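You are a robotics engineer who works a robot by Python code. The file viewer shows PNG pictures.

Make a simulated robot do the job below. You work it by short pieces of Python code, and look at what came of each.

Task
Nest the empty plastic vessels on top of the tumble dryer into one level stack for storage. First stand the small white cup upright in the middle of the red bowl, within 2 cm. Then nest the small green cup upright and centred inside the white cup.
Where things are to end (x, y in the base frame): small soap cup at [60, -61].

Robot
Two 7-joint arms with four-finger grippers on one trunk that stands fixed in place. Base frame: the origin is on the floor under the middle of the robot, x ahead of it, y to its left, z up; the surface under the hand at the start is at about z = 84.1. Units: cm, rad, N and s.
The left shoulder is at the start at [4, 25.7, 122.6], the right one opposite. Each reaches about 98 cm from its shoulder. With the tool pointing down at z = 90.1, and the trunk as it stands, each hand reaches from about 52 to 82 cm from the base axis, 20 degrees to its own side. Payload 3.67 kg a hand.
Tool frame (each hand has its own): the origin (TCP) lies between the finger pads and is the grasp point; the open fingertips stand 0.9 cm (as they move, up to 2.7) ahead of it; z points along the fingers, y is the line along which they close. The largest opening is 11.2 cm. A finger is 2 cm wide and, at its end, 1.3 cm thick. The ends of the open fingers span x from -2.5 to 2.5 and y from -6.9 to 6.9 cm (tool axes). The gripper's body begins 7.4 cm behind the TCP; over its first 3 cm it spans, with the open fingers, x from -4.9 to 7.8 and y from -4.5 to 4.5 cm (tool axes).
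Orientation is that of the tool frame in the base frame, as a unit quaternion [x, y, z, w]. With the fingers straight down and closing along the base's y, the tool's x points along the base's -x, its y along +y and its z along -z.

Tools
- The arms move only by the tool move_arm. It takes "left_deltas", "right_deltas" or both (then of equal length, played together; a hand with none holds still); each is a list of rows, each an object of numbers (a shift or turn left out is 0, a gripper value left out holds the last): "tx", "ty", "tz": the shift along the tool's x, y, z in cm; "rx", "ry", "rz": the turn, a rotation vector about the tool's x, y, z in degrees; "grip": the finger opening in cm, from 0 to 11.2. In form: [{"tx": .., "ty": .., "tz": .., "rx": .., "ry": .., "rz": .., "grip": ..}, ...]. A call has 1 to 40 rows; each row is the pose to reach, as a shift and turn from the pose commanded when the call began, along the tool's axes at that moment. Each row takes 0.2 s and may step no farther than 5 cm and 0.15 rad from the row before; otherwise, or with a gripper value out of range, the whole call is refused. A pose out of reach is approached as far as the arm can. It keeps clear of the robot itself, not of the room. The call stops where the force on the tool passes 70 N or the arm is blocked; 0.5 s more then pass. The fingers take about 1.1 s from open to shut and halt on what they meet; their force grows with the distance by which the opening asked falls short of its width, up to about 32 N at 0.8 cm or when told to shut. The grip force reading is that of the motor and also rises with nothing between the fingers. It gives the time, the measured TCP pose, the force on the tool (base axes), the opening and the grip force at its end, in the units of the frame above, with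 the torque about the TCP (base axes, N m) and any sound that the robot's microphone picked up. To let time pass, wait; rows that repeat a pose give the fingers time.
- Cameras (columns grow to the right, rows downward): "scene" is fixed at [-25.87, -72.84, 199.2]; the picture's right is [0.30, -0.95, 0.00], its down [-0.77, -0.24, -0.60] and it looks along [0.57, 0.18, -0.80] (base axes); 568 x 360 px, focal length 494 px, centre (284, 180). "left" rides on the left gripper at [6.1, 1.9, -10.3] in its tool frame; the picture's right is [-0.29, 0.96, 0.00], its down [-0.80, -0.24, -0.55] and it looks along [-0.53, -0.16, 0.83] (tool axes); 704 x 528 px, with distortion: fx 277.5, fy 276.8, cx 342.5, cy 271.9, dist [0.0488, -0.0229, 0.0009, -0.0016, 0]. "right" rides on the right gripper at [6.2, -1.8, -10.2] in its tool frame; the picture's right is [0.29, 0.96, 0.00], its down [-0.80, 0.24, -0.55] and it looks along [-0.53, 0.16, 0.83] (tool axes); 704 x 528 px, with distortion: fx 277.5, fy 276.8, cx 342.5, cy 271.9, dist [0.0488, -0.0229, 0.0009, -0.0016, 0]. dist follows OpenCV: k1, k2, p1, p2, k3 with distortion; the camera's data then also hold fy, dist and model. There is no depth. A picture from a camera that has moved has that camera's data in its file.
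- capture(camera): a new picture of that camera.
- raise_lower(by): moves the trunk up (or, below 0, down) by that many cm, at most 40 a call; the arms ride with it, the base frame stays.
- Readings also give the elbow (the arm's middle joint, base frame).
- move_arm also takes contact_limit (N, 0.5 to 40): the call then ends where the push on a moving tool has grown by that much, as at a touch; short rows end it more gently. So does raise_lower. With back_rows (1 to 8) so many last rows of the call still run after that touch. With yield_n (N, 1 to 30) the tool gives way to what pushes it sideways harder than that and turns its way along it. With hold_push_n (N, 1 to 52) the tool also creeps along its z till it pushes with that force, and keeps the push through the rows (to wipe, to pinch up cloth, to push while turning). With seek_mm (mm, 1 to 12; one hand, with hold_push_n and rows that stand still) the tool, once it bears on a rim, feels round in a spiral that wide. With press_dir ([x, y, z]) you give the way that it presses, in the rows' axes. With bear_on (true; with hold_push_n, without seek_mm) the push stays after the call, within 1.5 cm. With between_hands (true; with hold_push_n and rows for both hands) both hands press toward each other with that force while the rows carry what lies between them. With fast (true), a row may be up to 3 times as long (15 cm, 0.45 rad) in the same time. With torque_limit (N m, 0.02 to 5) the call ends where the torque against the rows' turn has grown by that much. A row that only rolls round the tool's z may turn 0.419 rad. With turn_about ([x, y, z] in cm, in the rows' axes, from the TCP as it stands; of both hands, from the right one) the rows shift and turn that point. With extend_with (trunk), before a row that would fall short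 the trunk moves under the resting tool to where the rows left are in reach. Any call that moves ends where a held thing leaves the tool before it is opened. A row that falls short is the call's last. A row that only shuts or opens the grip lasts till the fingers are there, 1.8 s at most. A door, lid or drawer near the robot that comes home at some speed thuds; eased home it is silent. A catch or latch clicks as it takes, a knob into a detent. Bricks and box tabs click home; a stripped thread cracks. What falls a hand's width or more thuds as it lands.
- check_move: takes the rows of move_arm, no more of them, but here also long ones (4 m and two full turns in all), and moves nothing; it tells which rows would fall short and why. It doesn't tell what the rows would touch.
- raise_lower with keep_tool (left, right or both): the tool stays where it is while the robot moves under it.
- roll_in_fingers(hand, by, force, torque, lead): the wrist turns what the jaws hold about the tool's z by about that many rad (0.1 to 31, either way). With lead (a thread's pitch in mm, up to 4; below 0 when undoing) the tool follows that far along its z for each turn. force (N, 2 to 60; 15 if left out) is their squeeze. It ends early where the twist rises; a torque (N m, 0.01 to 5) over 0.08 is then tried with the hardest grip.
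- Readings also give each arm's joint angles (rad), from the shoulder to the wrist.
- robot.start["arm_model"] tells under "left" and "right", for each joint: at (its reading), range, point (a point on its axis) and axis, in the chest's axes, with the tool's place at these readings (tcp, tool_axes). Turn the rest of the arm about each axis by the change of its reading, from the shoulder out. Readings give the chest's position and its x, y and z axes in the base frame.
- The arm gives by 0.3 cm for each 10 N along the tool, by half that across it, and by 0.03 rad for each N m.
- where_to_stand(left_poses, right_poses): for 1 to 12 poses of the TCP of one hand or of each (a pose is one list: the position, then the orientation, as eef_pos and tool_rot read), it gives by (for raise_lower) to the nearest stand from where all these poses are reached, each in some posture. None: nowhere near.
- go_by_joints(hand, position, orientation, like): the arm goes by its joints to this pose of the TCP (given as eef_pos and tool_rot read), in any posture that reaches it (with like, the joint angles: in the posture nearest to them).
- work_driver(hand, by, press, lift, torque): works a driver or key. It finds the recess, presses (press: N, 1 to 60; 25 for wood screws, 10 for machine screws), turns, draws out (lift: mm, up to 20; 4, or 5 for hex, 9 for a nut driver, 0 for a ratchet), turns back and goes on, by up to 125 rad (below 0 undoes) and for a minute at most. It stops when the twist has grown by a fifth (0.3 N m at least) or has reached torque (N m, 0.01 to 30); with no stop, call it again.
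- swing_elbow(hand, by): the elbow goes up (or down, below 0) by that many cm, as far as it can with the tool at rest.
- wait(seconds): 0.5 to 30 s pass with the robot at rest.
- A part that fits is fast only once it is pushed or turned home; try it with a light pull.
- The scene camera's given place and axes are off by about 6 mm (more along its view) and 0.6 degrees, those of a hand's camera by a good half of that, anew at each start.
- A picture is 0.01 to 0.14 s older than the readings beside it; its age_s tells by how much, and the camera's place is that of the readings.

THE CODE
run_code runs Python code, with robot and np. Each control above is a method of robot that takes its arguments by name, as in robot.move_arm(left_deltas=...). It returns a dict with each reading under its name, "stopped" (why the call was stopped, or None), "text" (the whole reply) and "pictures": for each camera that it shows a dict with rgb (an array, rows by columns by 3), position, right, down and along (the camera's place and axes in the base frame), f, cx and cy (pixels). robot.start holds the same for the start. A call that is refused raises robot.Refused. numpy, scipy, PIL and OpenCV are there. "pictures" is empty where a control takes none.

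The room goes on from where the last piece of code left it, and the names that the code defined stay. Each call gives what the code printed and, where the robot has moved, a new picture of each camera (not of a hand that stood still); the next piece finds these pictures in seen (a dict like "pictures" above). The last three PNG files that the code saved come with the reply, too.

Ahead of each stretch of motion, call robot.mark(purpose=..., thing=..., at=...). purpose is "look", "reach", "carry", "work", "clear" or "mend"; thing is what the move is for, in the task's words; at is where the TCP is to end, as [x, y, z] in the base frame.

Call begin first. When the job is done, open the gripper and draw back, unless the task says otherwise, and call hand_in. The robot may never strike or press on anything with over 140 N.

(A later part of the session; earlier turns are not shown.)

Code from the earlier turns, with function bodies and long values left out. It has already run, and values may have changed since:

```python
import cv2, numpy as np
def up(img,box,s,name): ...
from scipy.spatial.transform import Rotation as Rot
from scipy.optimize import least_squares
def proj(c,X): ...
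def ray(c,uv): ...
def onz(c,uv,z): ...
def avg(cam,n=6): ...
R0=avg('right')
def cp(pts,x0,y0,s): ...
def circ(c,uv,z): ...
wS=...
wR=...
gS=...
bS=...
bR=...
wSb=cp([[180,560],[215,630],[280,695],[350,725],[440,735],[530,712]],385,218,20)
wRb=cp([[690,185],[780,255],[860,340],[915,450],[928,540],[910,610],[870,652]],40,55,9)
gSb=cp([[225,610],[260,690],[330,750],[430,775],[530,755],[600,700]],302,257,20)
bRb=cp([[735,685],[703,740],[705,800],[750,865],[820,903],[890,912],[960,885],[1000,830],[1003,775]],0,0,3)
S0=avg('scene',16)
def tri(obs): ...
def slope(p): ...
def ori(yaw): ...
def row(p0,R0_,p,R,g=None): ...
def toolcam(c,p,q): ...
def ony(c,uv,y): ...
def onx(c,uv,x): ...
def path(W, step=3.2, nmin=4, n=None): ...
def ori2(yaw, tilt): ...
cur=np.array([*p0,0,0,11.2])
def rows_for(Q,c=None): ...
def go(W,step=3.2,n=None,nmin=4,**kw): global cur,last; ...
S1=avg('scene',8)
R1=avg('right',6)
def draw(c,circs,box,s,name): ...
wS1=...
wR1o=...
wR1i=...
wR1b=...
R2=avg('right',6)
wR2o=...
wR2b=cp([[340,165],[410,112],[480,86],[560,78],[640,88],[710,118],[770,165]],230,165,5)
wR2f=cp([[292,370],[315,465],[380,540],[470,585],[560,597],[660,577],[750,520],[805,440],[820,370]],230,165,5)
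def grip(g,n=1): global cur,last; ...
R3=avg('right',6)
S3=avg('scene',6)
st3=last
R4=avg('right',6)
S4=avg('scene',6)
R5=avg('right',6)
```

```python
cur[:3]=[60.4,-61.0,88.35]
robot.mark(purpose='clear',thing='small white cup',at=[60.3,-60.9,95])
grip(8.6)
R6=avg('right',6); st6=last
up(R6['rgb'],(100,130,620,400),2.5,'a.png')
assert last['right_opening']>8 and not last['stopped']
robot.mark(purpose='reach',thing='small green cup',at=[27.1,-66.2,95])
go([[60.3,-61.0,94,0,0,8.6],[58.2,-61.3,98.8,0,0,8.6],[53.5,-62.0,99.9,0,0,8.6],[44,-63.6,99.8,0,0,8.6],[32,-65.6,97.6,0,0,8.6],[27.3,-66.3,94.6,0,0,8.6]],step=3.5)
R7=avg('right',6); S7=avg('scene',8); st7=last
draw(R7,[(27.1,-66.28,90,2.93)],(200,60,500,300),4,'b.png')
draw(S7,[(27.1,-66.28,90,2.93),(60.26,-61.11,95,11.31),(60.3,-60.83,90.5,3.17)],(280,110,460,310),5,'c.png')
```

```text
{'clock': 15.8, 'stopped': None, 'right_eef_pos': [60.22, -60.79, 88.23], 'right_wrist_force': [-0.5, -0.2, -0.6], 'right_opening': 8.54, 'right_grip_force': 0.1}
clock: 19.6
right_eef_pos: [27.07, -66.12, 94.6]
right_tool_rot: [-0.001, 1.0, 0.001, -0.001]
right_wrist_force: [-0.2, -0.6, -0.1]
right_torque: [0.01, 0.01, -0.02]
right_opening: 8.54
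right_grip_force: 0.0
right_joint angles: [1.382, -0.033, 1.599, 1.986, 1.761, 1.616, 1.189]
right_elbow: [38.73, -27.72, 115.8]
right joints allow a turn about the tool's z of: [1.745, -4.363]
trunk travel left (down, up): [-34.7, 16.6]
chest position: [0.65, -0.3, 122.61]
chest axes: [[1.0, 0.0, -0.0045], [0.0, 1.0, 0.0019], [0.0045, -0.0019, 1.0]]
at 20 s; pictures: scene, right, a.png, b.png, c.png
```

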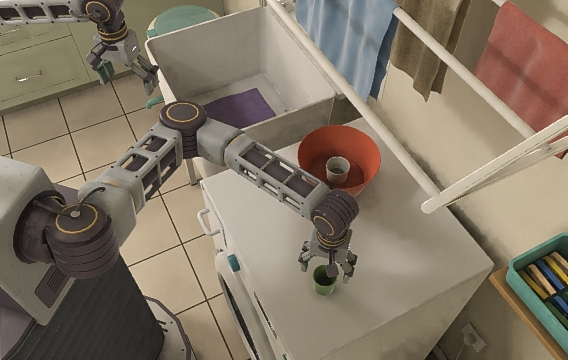

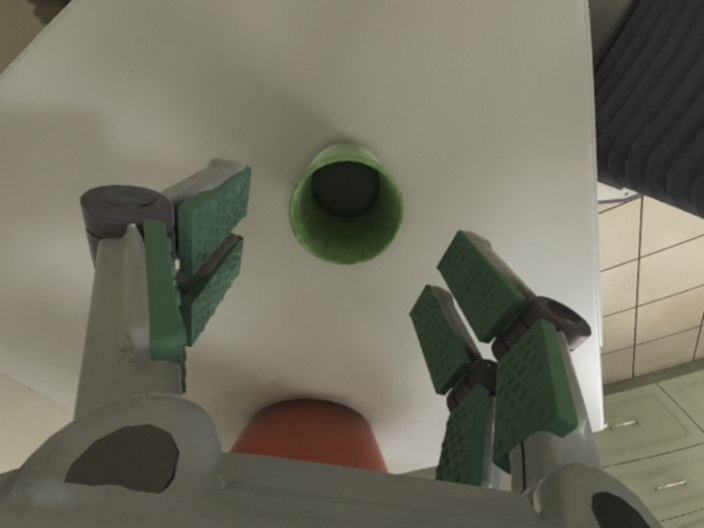

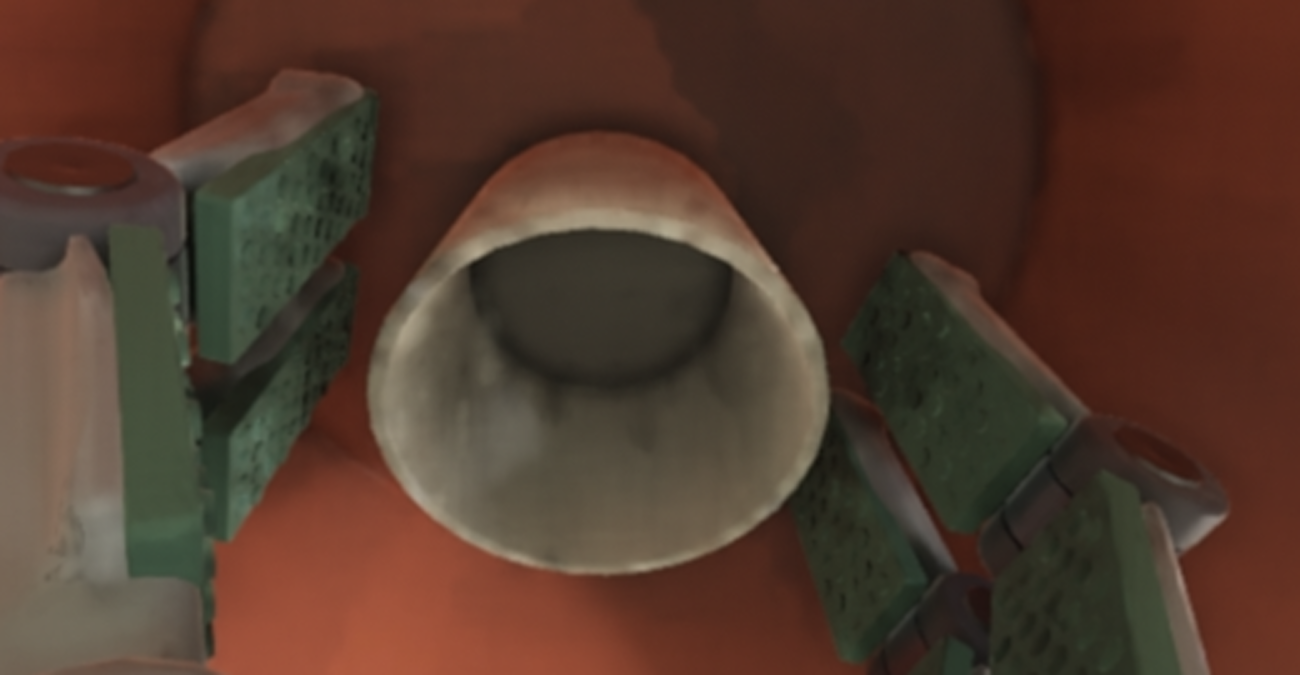

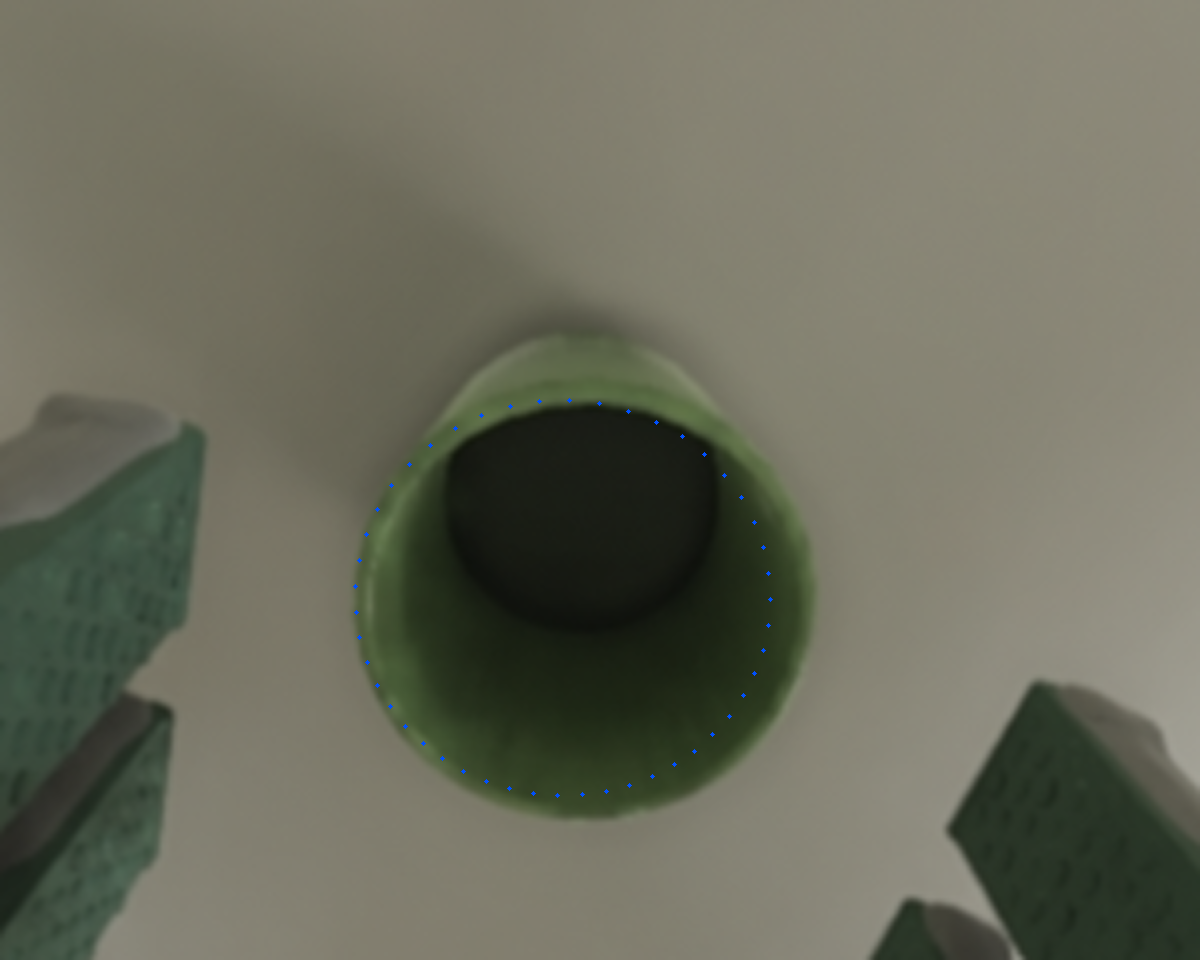

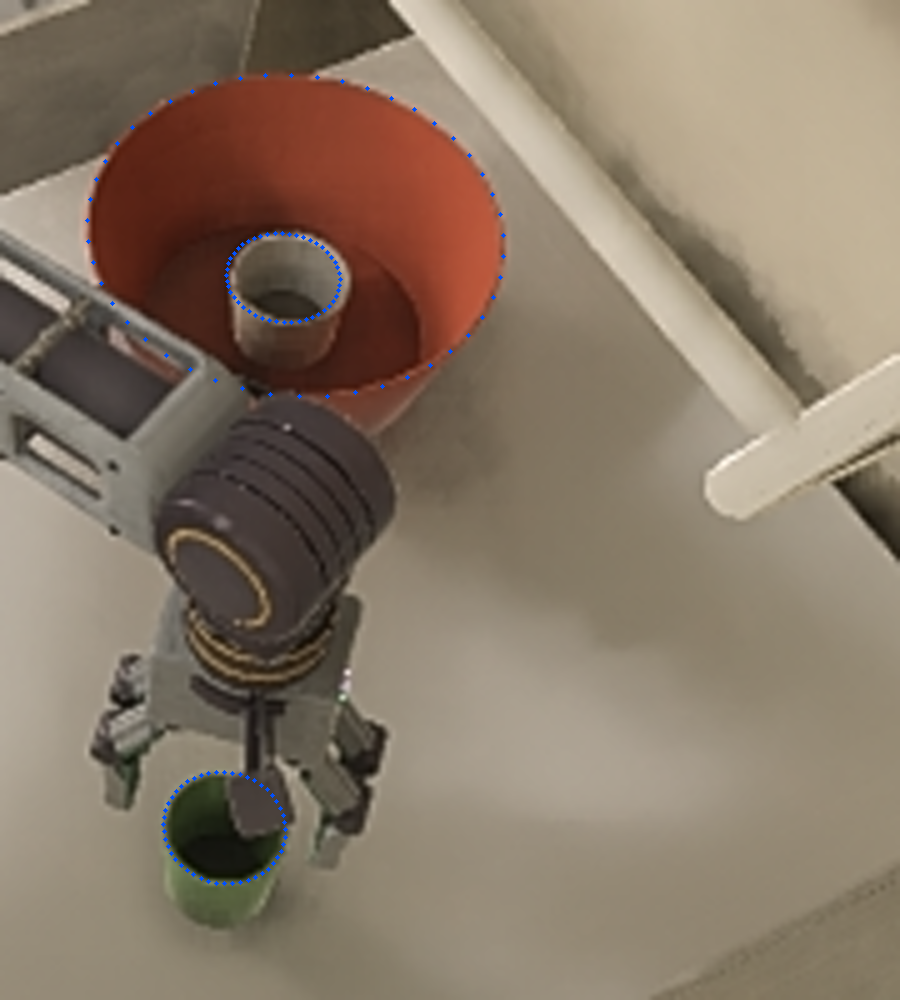

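```python
gR7o=cp([[585,382],[670,395],[740,435],[790,500],[815,590],[800,680],[745,755],[670,805],[585,820],[500,805],[425,760],[375,690],[355,600],[372,510],[425,438],[500,395]],200,60,4)
gR7i=cp([[460,445],[520,413],[585,403],[650,413],[705,441]],200,60,4)
gR7b=cp([[465,385],[500,355],[545,336],[585,332],[630,340],[670,360],[697,385]],200,60,4)
gR7f=cp([[447,480],[455,545],[490,597],[540,626],[585,632],[640,621],[690,580],[716,520],[717,470]],200,60,4)
wR6o=cp([[600,208],[690,222],[770,265],[815,325],[829,395],[810,465],[760,522],[685,562],[600,575],[510,562],[435,520],[385,460],[369,390],[388,320],[440,258],[515,220]],100,130,2.5)
wR6i=cp([[475,263],[530,237],[600,228],[670,238],[728,263],[790,320],[405,325]],100,130,2.5)
wR6b=cp([[495,178],[525,152],[560,137],[600,131],[640,138],[680,157],[705,178]],100,130,2.5)
wR6f=cp([[470,280],[487,330],[535,370],[600,387],[665,370],[712,328],[731,280]],100,130,2.5)
bR4=cp([[405,0],[345,65],[295,155],[270,255],[268,345],[283,430],[318,505],[490,672],[560,700],[760,714],[1030,550],[1070,490],[1098,425],[1115,350],[1118,270],[1100,175],[1058,82],[990,0]],0,0,2)
bR4f=cp([[503,310],[520,245],[560,190],[620,150],[690,137],[770,155],[835,210],[872,280],[880,340],[865,410]],0,0,2)
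bR5f=cp([[352,370],[365,270],[410,180],[480,105],[580,55],[690,38],[800,55],[900,105],[980,180],[1025,270],[1038,360],[1025,460],[995,525]],0,0,2)
wS7=cp([[290,231],[330,244],[350,280],[335,312],[295,322],[250,306],[231,272],[248,241]],280,110,5)
def adj(c,d):
    B=np.array([c['right'],c['down'],c['along']]).T
    o=dict(c); o['position']=c['position']+B@d[:3]
    B2=B@Rot.from_rotvec(np.radians(d[3:6])).as_matrix()
    o['right'],o['down'],o['along']=B2.T; return o
names=dict(zt=84.1,ax=44.2,ay=-83.7,bx=36.3,by=-85.7,cx=60.3,cy=-60.8,wh=6.1,wr=3.3,wb=3,t=0.2,f=0.35,gx=27.1,gy=-66.1,gh=6.1,gr=3.05,gb=2.6,ox=60.3,oy=-60.8,oh=11.2,orr=11.4,of=8.3,bf=0.4)
keys=list(names)
def res(v,verbose=False):
    p=type('P',(),dict(zip(keys,v[12:]))); dh,ds=v[:6],v[6:12]; out=[]
    def C(c,uv,x,y,z,r):
        cc=adj(c,dh if 'dist' in c else ds); X=onz(cc,uv,z)
        e=np.hypot(X[:,0]-x,X[:,1]-y)-r
        sg=np.hypot(0.04,np.linalg.norm(X-cc['position'],axis=1)/c['f']*(0.8 if 'dist' in c else 0.45))
        out.append(e/sg)
        if verbose: print(round(e.mean(),3),round(e.std(),3),end=' | ')
    zw=p.zt+p.wh
    C(S0,wS,p.ax,p.ay,zw,p.wr-p.t/2);C(R0,wR,p.ax,p.ay,zw,p.wr-p.t/2);C(S0,wSb,p.ax,p.ay,p.zt,p.wb);C(R0,wRb,p.ax,p.ay,p.zt,p.wb)
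    C(S1,wS1,p.bx,p.by,zw,p.wr-p.t/2);C(R1,wR1o,p.bx,p.by,zw,p.wr);C(R1,wR1i,p.bx,p.by,zw,p.wr-p.t);C(R1,wR1b,p.bx,p.by,p.zt+p.f,p.wb-p.t+.02)
    C(R2,wR2o,p.bx,p.by,zw,p.wr);C(R2,wR2b,p.bx,p.by,p.zt,p.wb);C(R2,wR2f,p.bx,p.by,p.zt+p.f,p.wb-p.t+.02)
    C(R6,wR6o,p.cx,p.cy,zw+p.bf,p.wr);C(R6,wR6i,p.cx,p.cy,zw+p.bf,p.wr-p.t);C(R6,wR6b,p.cx,p.cy,p.zt+p.bf,p.wb);C(R6,wR6f,p.cx,p.cy,p.zt+p.bf+p.f,p.wb-p.t+.02);C(S7,wS7,p.cx,p.cy,zw+p.bf,p.wr-p.t/2)
    zg=p.zt+p.gh
    C(S0,gS,p.gx,p.gy,zg,p.gr-p.t/2);C(S0,gSb,p.gx,p.gy,p.zt,p.gb);C(R7,gR7o,p.gx,p.gy,zg,p.gr);C(R7,gR7i,p.gx,p.gy,zg,p.gr-p.t);C(R7,gR7b,p.gx,p.gy,p.zt,p.gb);C(R7,gR7f,p.gx,p.gy,p.zt+p.f,p.gb-p.t+.02)
    for a in extra(p): C(*a)
    zo=p.zt+p.oh
    C(S0,bS,p.ox,p.oy,zo,p.orr-.1);C(R0,bR,p.ox,p.oy,zo,p.orr-.05);C(R4,bR4,p.ox,p.oy,zo,p.orr)
    C(R4,bR4f,p.ox,p.oy,p.zt+p.bf,p.of);C(R5,bR5f,p.ox,p.oy,p.zt+p.bf,p.of);C(R0,bRb,p.ox,p.oy,p.zt+p.bf,p.of)
    out+= [dh/[.25,.25,.4,.3,.3,.3],ds/[.5,.5,.9,.5,.5,.5],[(p.zt-84.1)/.1,(p.bf-.4)/.08,(p.cy+60.83)/.08,(p.cx-60.3)/.2]]
    return np.concatenate(out)
extra=lambda p:[]
sol=least_squares(res,np.r_[np.zeros(12),list(names.values())])
sd=np.sqrt(np.diag(np.linalg.inv(sol.jac.T@sol.jac)))
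print(sol.x[:12],np.std(sol.fun)); print({k:(round(a,2),round(b,2)) for k,a,b in zip(keys,sol.x[12:].tolist(),sd[12:].tolist())}); res(sol.x,True)
dh=sol.x[:6];ds=sol.x[6:12]
T=toolcam(adj(R3,dh),st3['right_eef_pos'],st3['right_tool_rot']); print('\n',T['position'])
print('open',ony(T,[[498,250],[471,286],[458,306],[438,334]],5.6),onx(T,cp([[607,490],[540,462]],0,0,3),2.5),onx(T,cp([[598,842]],0,0,3),-2.5))
print('6.14',ony(T,cp([[838,203],[990,385],[880,515],[762,672]],150,150,3),3.15),onx(T,cp([[410,78],[838,203],[300,200],[350,50]],150,150,3),2.5))
```

```text
[-0.16 -0.7   1.03 -0.01  0.32 -0.65 -0.07 -0.4  -0.12 -0.4  -0.13 -0.38] 0.8153086698991059
{'zt': (84.21, 0.1), 'ax': (44.36, 0.17), 'ay': (-83.59, 0.09), 'bx': (36.35, 0.16), 'by': (-85.87, 0.08), 'cx': (60.48, 0.16), 'cy': (-60.81, 0.08), 'wh': (4.82, 0.06), 'wr': (3.34, 0.01), 'wb': (2.89, 0.02), 't': (0.26, 0.01), 'f': (0.31, 0.09), 'gx': (26.64, 0.16), 'gy': (-66.23, 0.08), 'gh': (5.77, 0.09), 'gr': (3.01, 0.02), 'gb': (2.62, 0.02), 'ox': (60.32, 0.16), 'oy': (-60.7, 0.08), 'oh': (9.92, 0.06), 'orr': (11.48, 0.03), 'of': (8.21, 0.03), 'bf': (0.48, 0.03)}
-0.056 0.067 | -0.022 0.043 | 0.024 0.022 | -0.029 0.044 | -0.021 0.082 | -0.001 0.031 | 0.035 0.035 | -0.012 0.047 | -0.005 0.031 | 0.035 0.026 | 0.029 0.057 | -0.002 0.022 | -0.003 0.018 | -0.016 0.026 | -0.043 0.024 | 0.111 0.12 | 0.04 0.04 | 0.091 0.051 | -0.003 0.019 | -0.014 0.013 | -0.005 0.01 | -0.017 0.032 | -0.018 0.068 | -0.089 0.124 | 0.027 0.082 | -0.053 0.072 | 0.021 0.09 | 0.005 0.132 | 
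 [ 6.   -1.97 -8.96]
open [[ 2.64  5.6   0.86]
 [ 0.72  5.6   0.91]
 [-0.42  5.6   0.84]
 [-2.33  5.6   0.84]] [[ 2.5  -5.78  0.89]
 [ 2.5  -6.58  1.12]] [[-2.5  -5.72  0.84]]
6.14 [[ 2.54  3.15  2.67]
 [ 2.81  3.15 -2.4 ]
 [ 0.82  3.15 -2.19]
 [-2.25  3.15 -2.06]] [[ 2.5  -3.2   2.38]
 [ 2.5   3.2   2.79]
 [ 2.5  -3.45 -1.96]
 [ 2.5  -4.07  2.75]]
at 20 s; pictures: none, as the robot has not moved
```

```python
robot.mark(purpose='reach',thing='small green cup',at=[26.8,-66.23,91.5])
go([[27.0,-66.4,91.45,0,0,7.8]],n=5)
R8=avg('right',6); st8=last
draw(adj(R8,dh),[(26.64,-66.23,89.98,3.01),(26.64,-66.23,84.21,2.62)],(220,110,480,330),5,'b.png')
```

```text
clock: 21.1
right_eef_pos: [26.85, -66.24, 91.38]
right_tool_rot: [-0.001, 1.0, 0.001, -0.002]
right_wrist_force: [-0.4, 0.1, -1.9]
right_torque: [-0.04, -0.03, 0.01]
right_opening: 7.82
right_grip_force: 0.1
right_joint angles: [1.351, -0.033, 1.658, 1.974, 1.812, 1.571, 1.19]
right_elbow: [38.06, -27.63, 114.71]
right joints allow a turn about the tool's z of: [1.745, -4.363]
trunk travel left (down, up): [-34.7, 16.6]
chest position: [0.66, -0.3, 122.61]
chest axes: [[1.0, 0.0, -0.0045], [0.0, 1.0, 0.0018], [0.0045, -0.0018, 1.0]]
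at 21 s; pictures: scene, right, b.png
```

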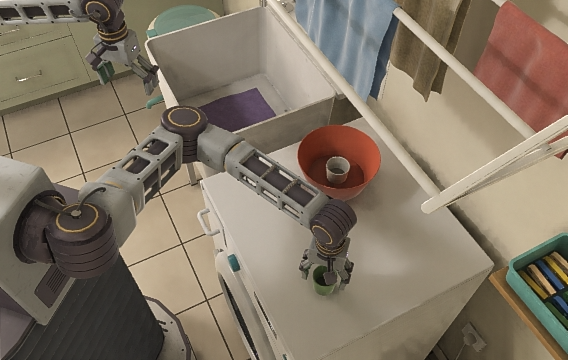

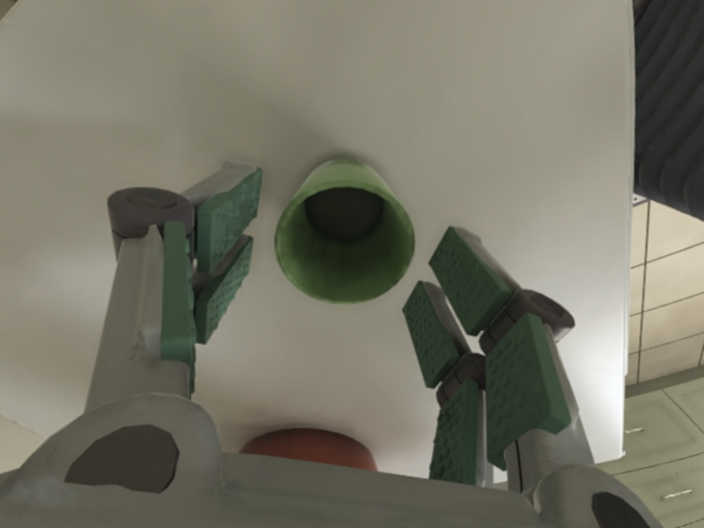

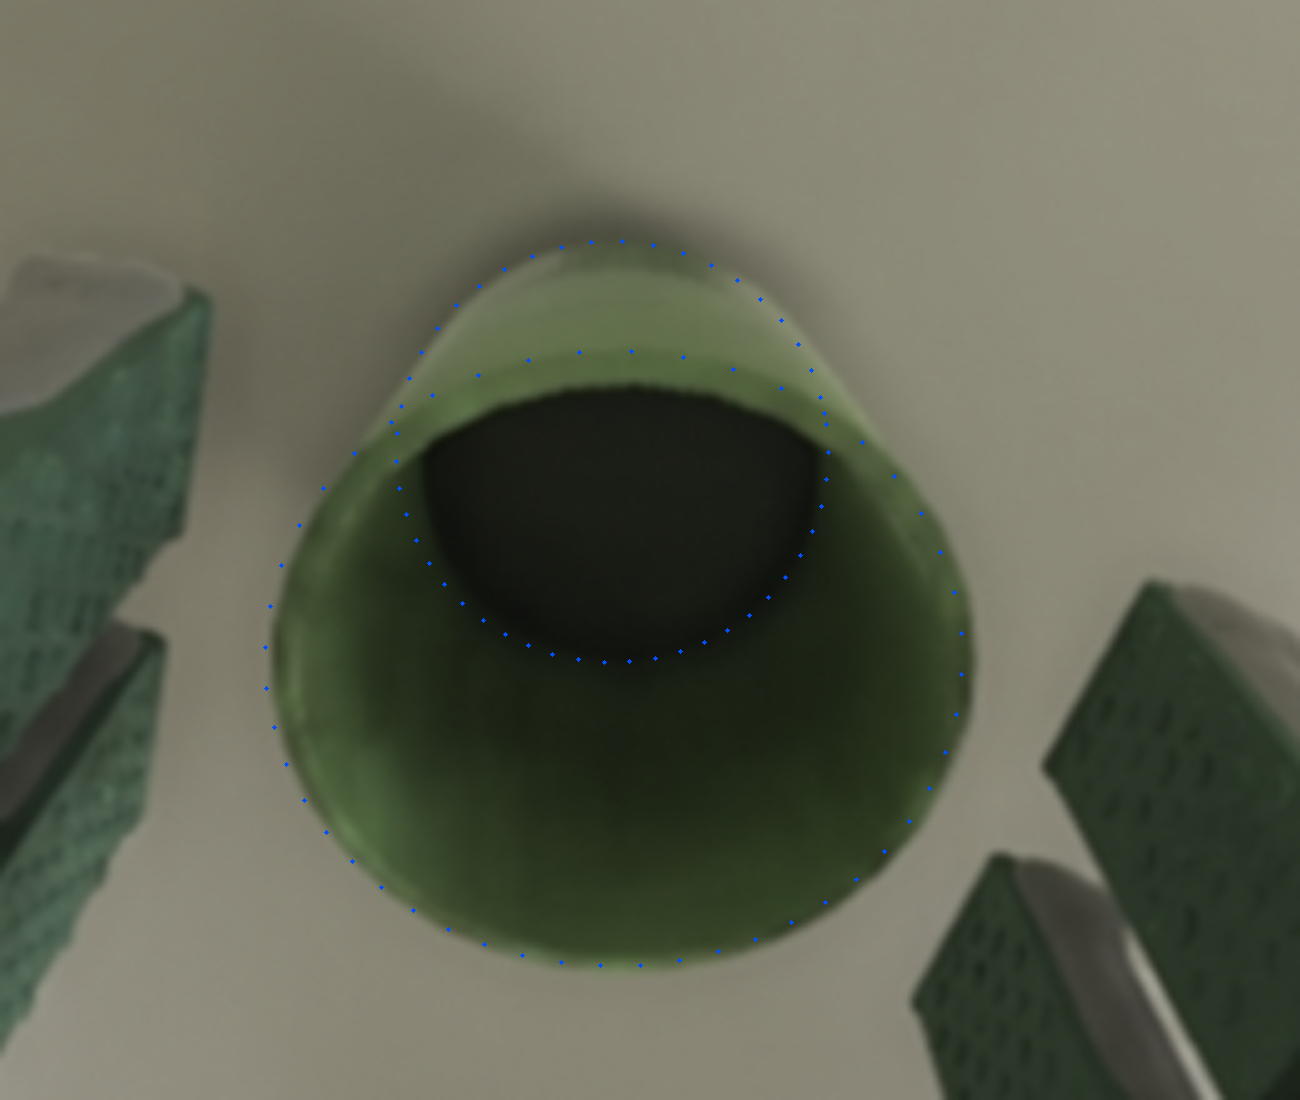

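```python
grip(4.95)
R9=avg('right',6); S9=avg('scene',6); st9=last
draw(adj(R9,dh),[(26.64,-66.23,89.98,3.01),(26.64,-66.23,84.21,2.62)],(200,110,500,360),4.5,'b.png')
draw(adj(S9,ds),[(60.32,-60.7,94.13,11.4),(60.48,-60.81,89.51,3.2)],(280,110,460,310),5,'c.png')
```

```text
{'clock': 22.0, 'stopped': None, 'right_eef_pos': [26.87, -66.29, 91.41], 'right_wrist_force': [-0.3, 0.3, 1.0], 'right_opening': 5.73, 'right_grip_force': 25.3}
at 22 s; pictures: scene, right, b.png, c.png
```

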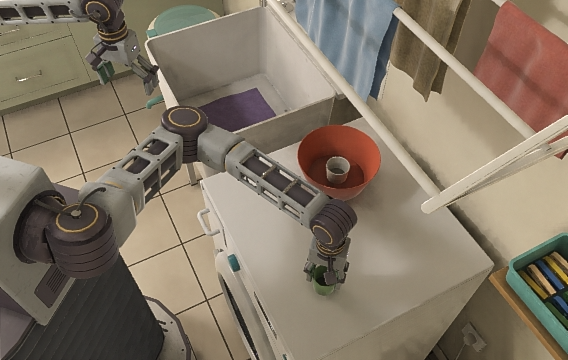

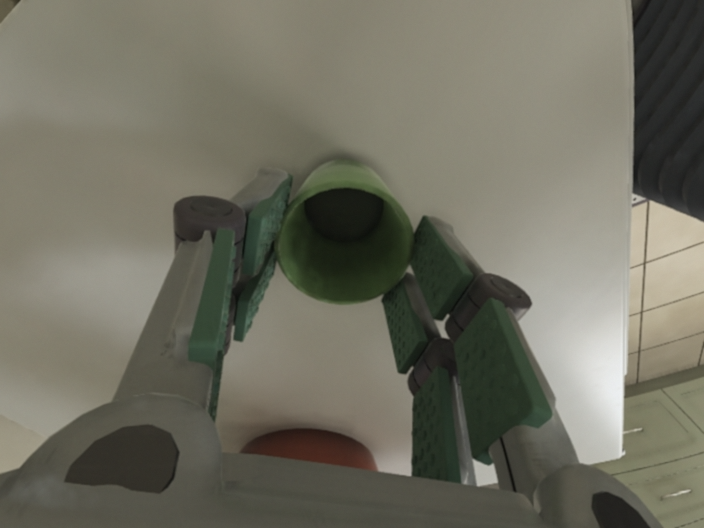

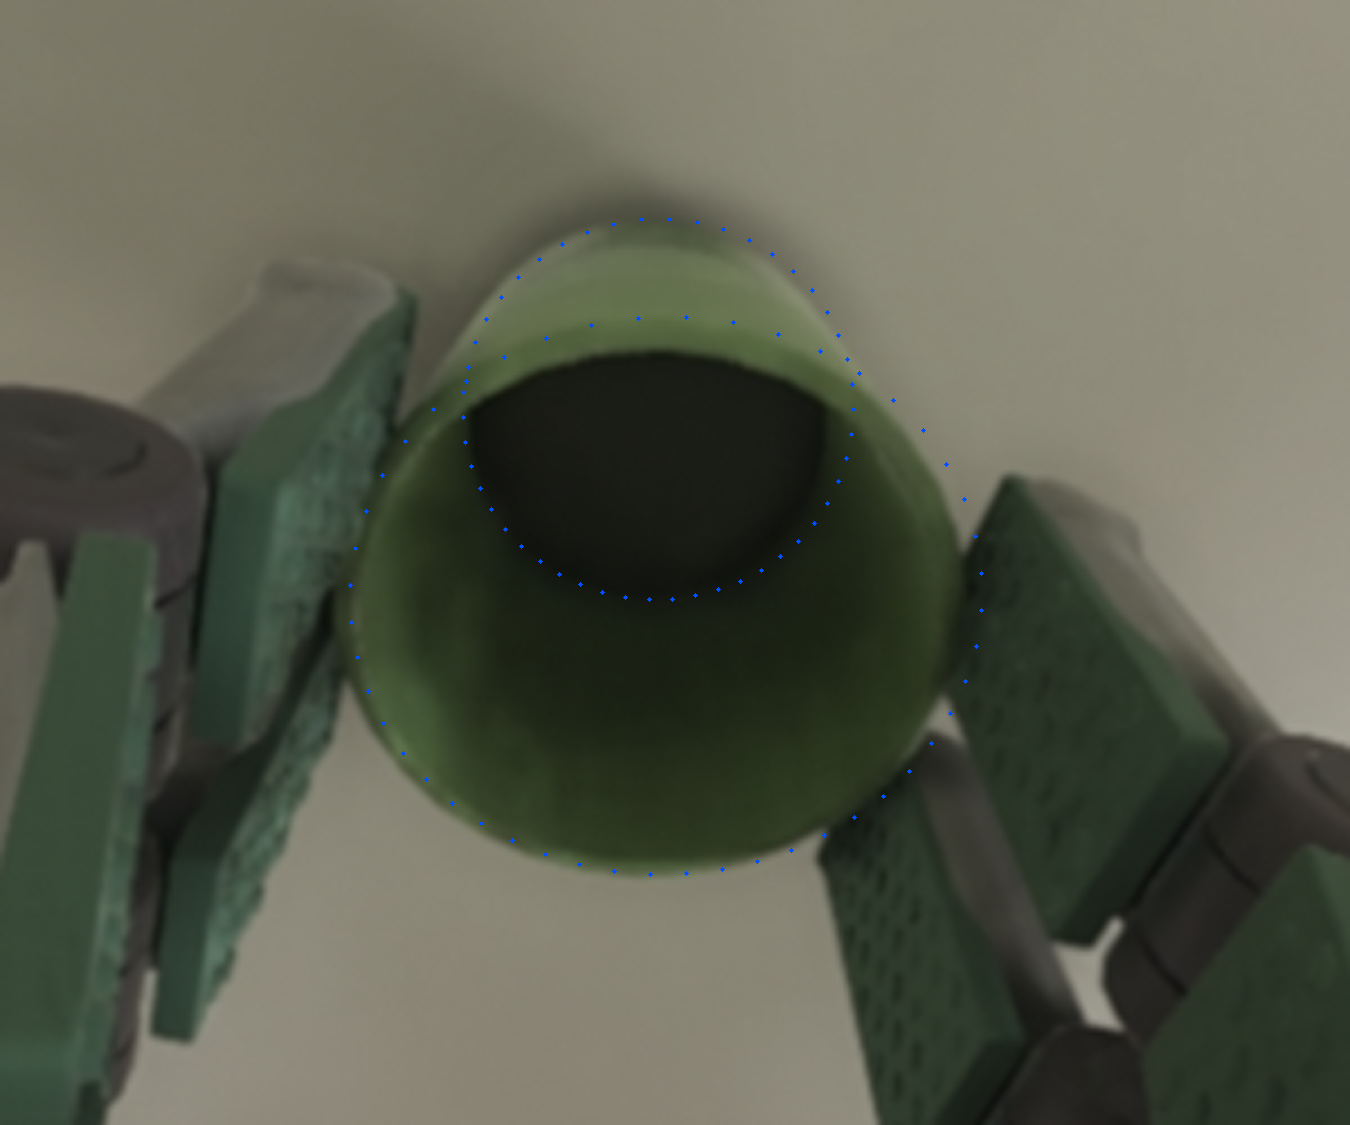

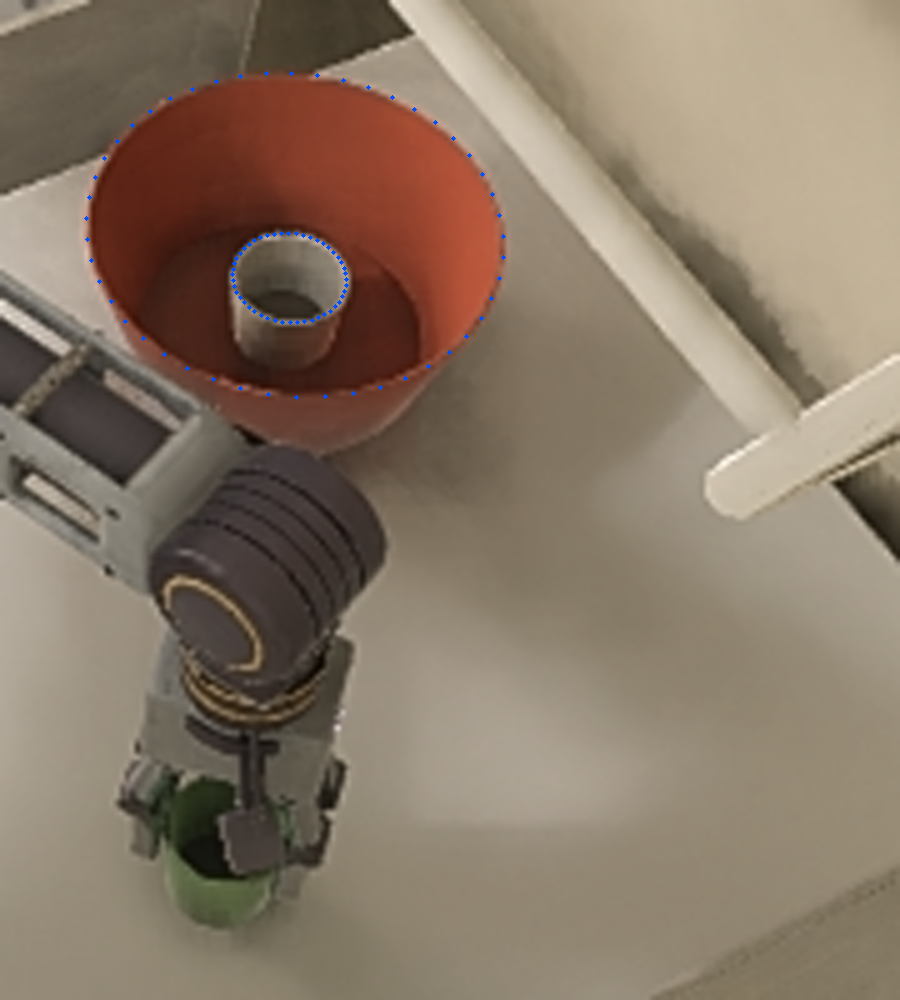

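```python
g=4.95
W=[[27.6,-66.2,95.5,0,0,g],[33,-63.8,101,0,4,g],[40,-60.7,102.9,0,8,g],[46,-59.0,103.1,0,10,g],[52.5,-58.8,102.8,0,10,g],[57.5,-60.0,100.0,0,4.5,g],[60.8,-60.97,98.0,0,0,g]]
chk=robot.check_move(right_deltas=rows_for(path([cur]+W,step=3.0)))['text']; print(chk)
assert 'every row' in chk
robot.mark(purpose='carry',thing='small green cup',at=[60.7,-60.8,92.2])
go(W,step=3.0)
R10=avg('right',8); S10=avg('scene',8); st10=last
p=np.array(last['right_eef_pos'])
draw(adj(R10,dh),[(60.48,-60.81,89.51,3.34),(60.48,-60.81,84.69,2.89),(p[0]-.2,p[1],p[2]-1.43,3.01)],(220,90,480,330),5,'b.png')
draw(adj(S10,ds),[(60.32,-60.7,94.13,11.4)],(285,110,395,210),9,'c.png')
```

```text
every row is in reach
clock: 26.3
right_eef_pos: [60.7, -60.89, 97.96]
right_tool_rot: [-0.001, 1.0, -0.002, 0.001]
right_wrist_force: [-0.3, 0.1, -1.1]
right_torque: [0.04, 0.0, 0.03]
right_opening: 5.73
right_grip_force: 25.0
right_joint angles: [1.477, -0.07, 1.485, 1.18, 1.691, 1.6, 2.037]
right_elbow: [39.21, -26.3, 119.42]
right joints allow a turn about the tool's z of: [0.873, -5.061]
trunk travel left (down, up): [-34.7, 16.6]
chest position: [0.72, -0.14, 122.56]
chest axes: [[1.0, 0.0, -0.0055], [0.0, 1.0, 0.0018], [0.0055, -0.0018, 1.0]]
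at 27 s; pictures: scene, right, b.png, c.png
```

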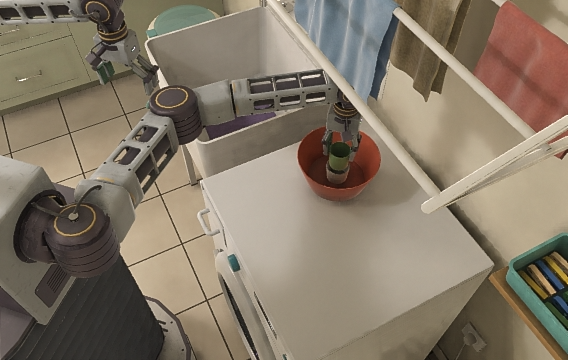

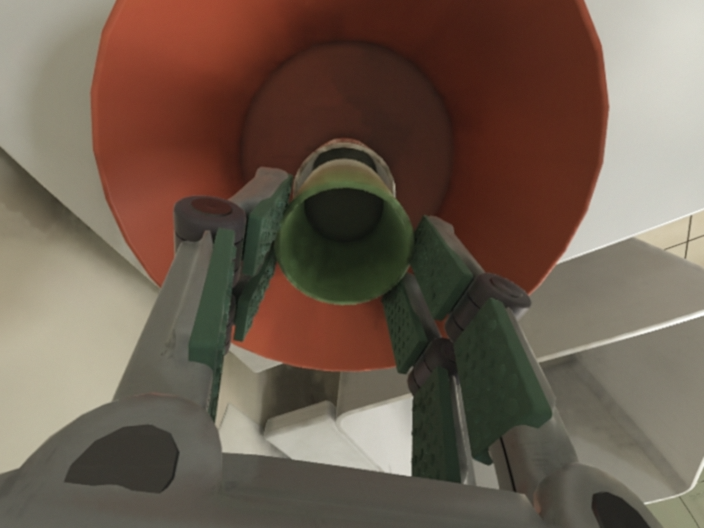

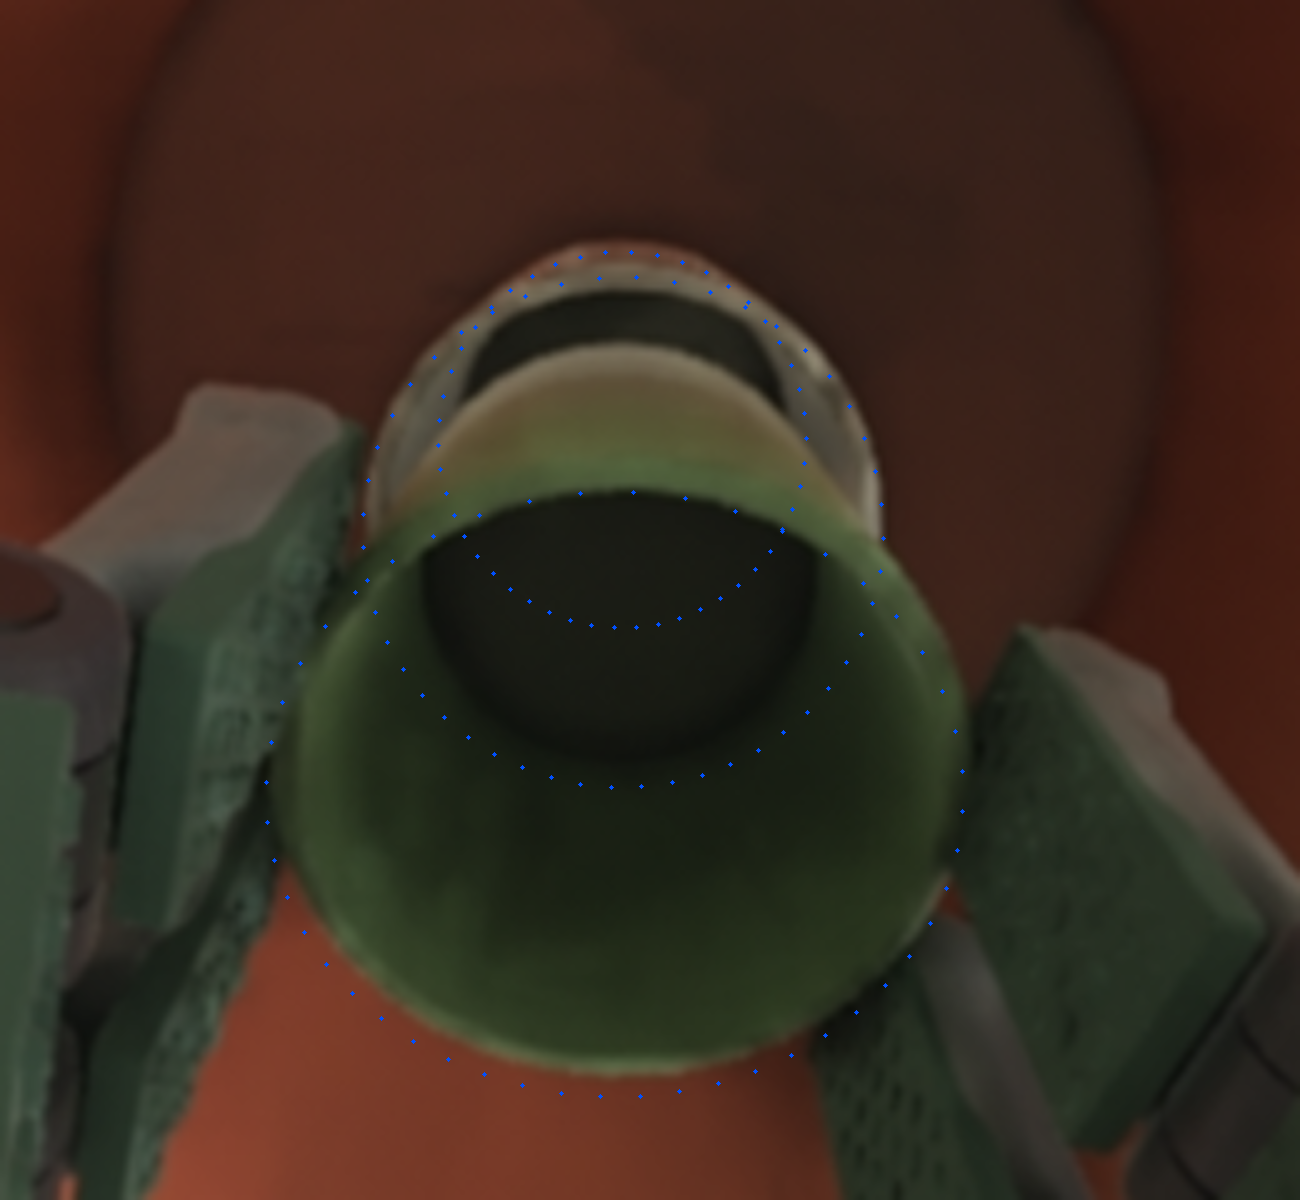

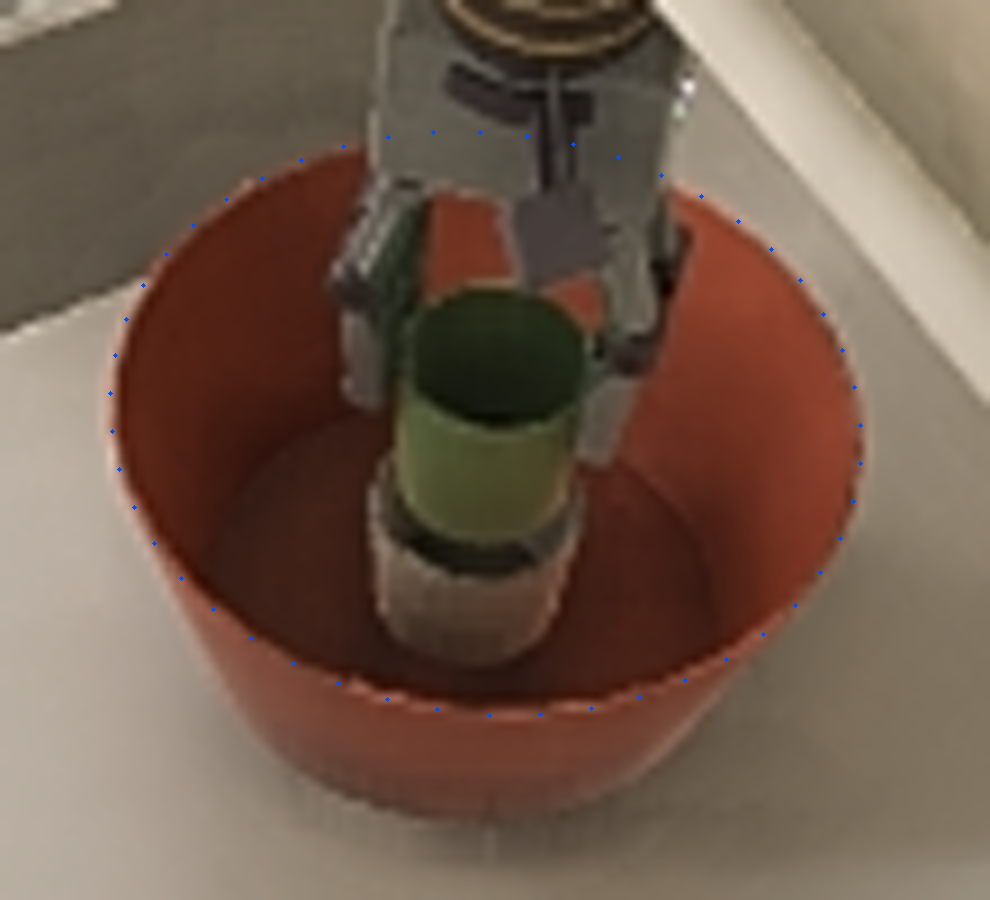

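```python
c=adj(R10,dh)
def circr(c,uv,z,r):
    X=onz(c,uv,z)[:,:2]
    s=least_squares(lambda p:np.linalg.norm(X-p,axis=1)-r,[60.4,-60.8]); return s.x,s.fun.std().round(3)
wo=cp([[363,510],[375,435],[410,365],[465,315],[620,263],[780,315],[840,380],[872,440],[884,510]],220,90,5)
wi=cp([[510,318],[560,298],[620,290],[680,297],[735,320]],220,90,5)
gb=cp([[475,400],[520,367],[570,348],[620,342],[680,350],[730,373],[775,410]],220,90,5)
gr=cp([[620,455],[272,760],[305,900],[400,1010],[500,1060],[620,1077],[740,1058],[860,990],[945,875],[970,750],[930,610]],220,90,5)
print('white',circr(c,wo,89.51,3.34),circr(c,wi,89.51,3.08),circ(c,wo,89.51))
print('green foot',circr(c,gb,p[2]-7.2,2.62),'rim',circr(c,gr,p[2]-1.43,3.01),circ(c,gr,p[2]-1.43))
```

```text
white (array([ 60.33, -60.87]), np.float64(0.016)) (array([ 60.37, -60.87]), np.float64(0.008)) (array([ 60.33, -60.87,   3.34]), np.float64(0.015676465645785023))
green foot (array([ 60.24, -60.93]), np.float64(0.017)) rim (array([ 60.23, -60.93]), np.float64(0.026)) (array([ 60.23, -60.93,   3.  ]), np.float64(0.026330413671342517))
at 27 s; pictures: none, as the robot has not moved
```

```python
go([[60.9,-60.91,96.9,0,0,g],[60.9,-60.91,91.6,0,0,g]],n=16,contact_limit=3.5)
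R11=avg('right',8); S11=avg('scene',8); st11=last
draw(adj(R11,dh),[(60.4,-60.85,89.51,3.34),(60.4,-60.85,84.69,2.89)],(220,90,480,330),5,'b.png')
draw(adj(S11,ds),[(60.32,-60.7,94.13,11.4)],(285,110,395,210),9,'c.png')
```

```text
clock: 29.5
right_eef_pos: [60.84, -60.89, 93.68]
right_tool_rot: [-0.001, 1.0, 0.001, 0.0]
right_wrist_force: [-0.2, -0.3, -2.3]
right_torque: [0.01, 0.01, -0.02]
right_opening: 5.73
right_grip_force: 25.0
right_joint angles: [1.428, -0.065, 1.524, 1.159, 1.723, 1.545, 2.047]
right_elbow: [39.08, -26.61, 117.69]
right joints allow a turn about the tool's z of: [0.873, -5.061]
trunk travel left (down, up): [-34.7, 16.6]
chest position: [0.74, -0.16, 122.55]
chest axes: [[1.0, 0.0, -0.0056], [0.0, 1.0, 0.0019], [0.0056, -0.0019, 1.0]]
stopped in row 12 (right hand): the force on the tool changed by as much as was asked; the commanded pose now lies on the row's line, as far along as the tool got
at 30 s; pictures: scene, right, b.png, c.png
```

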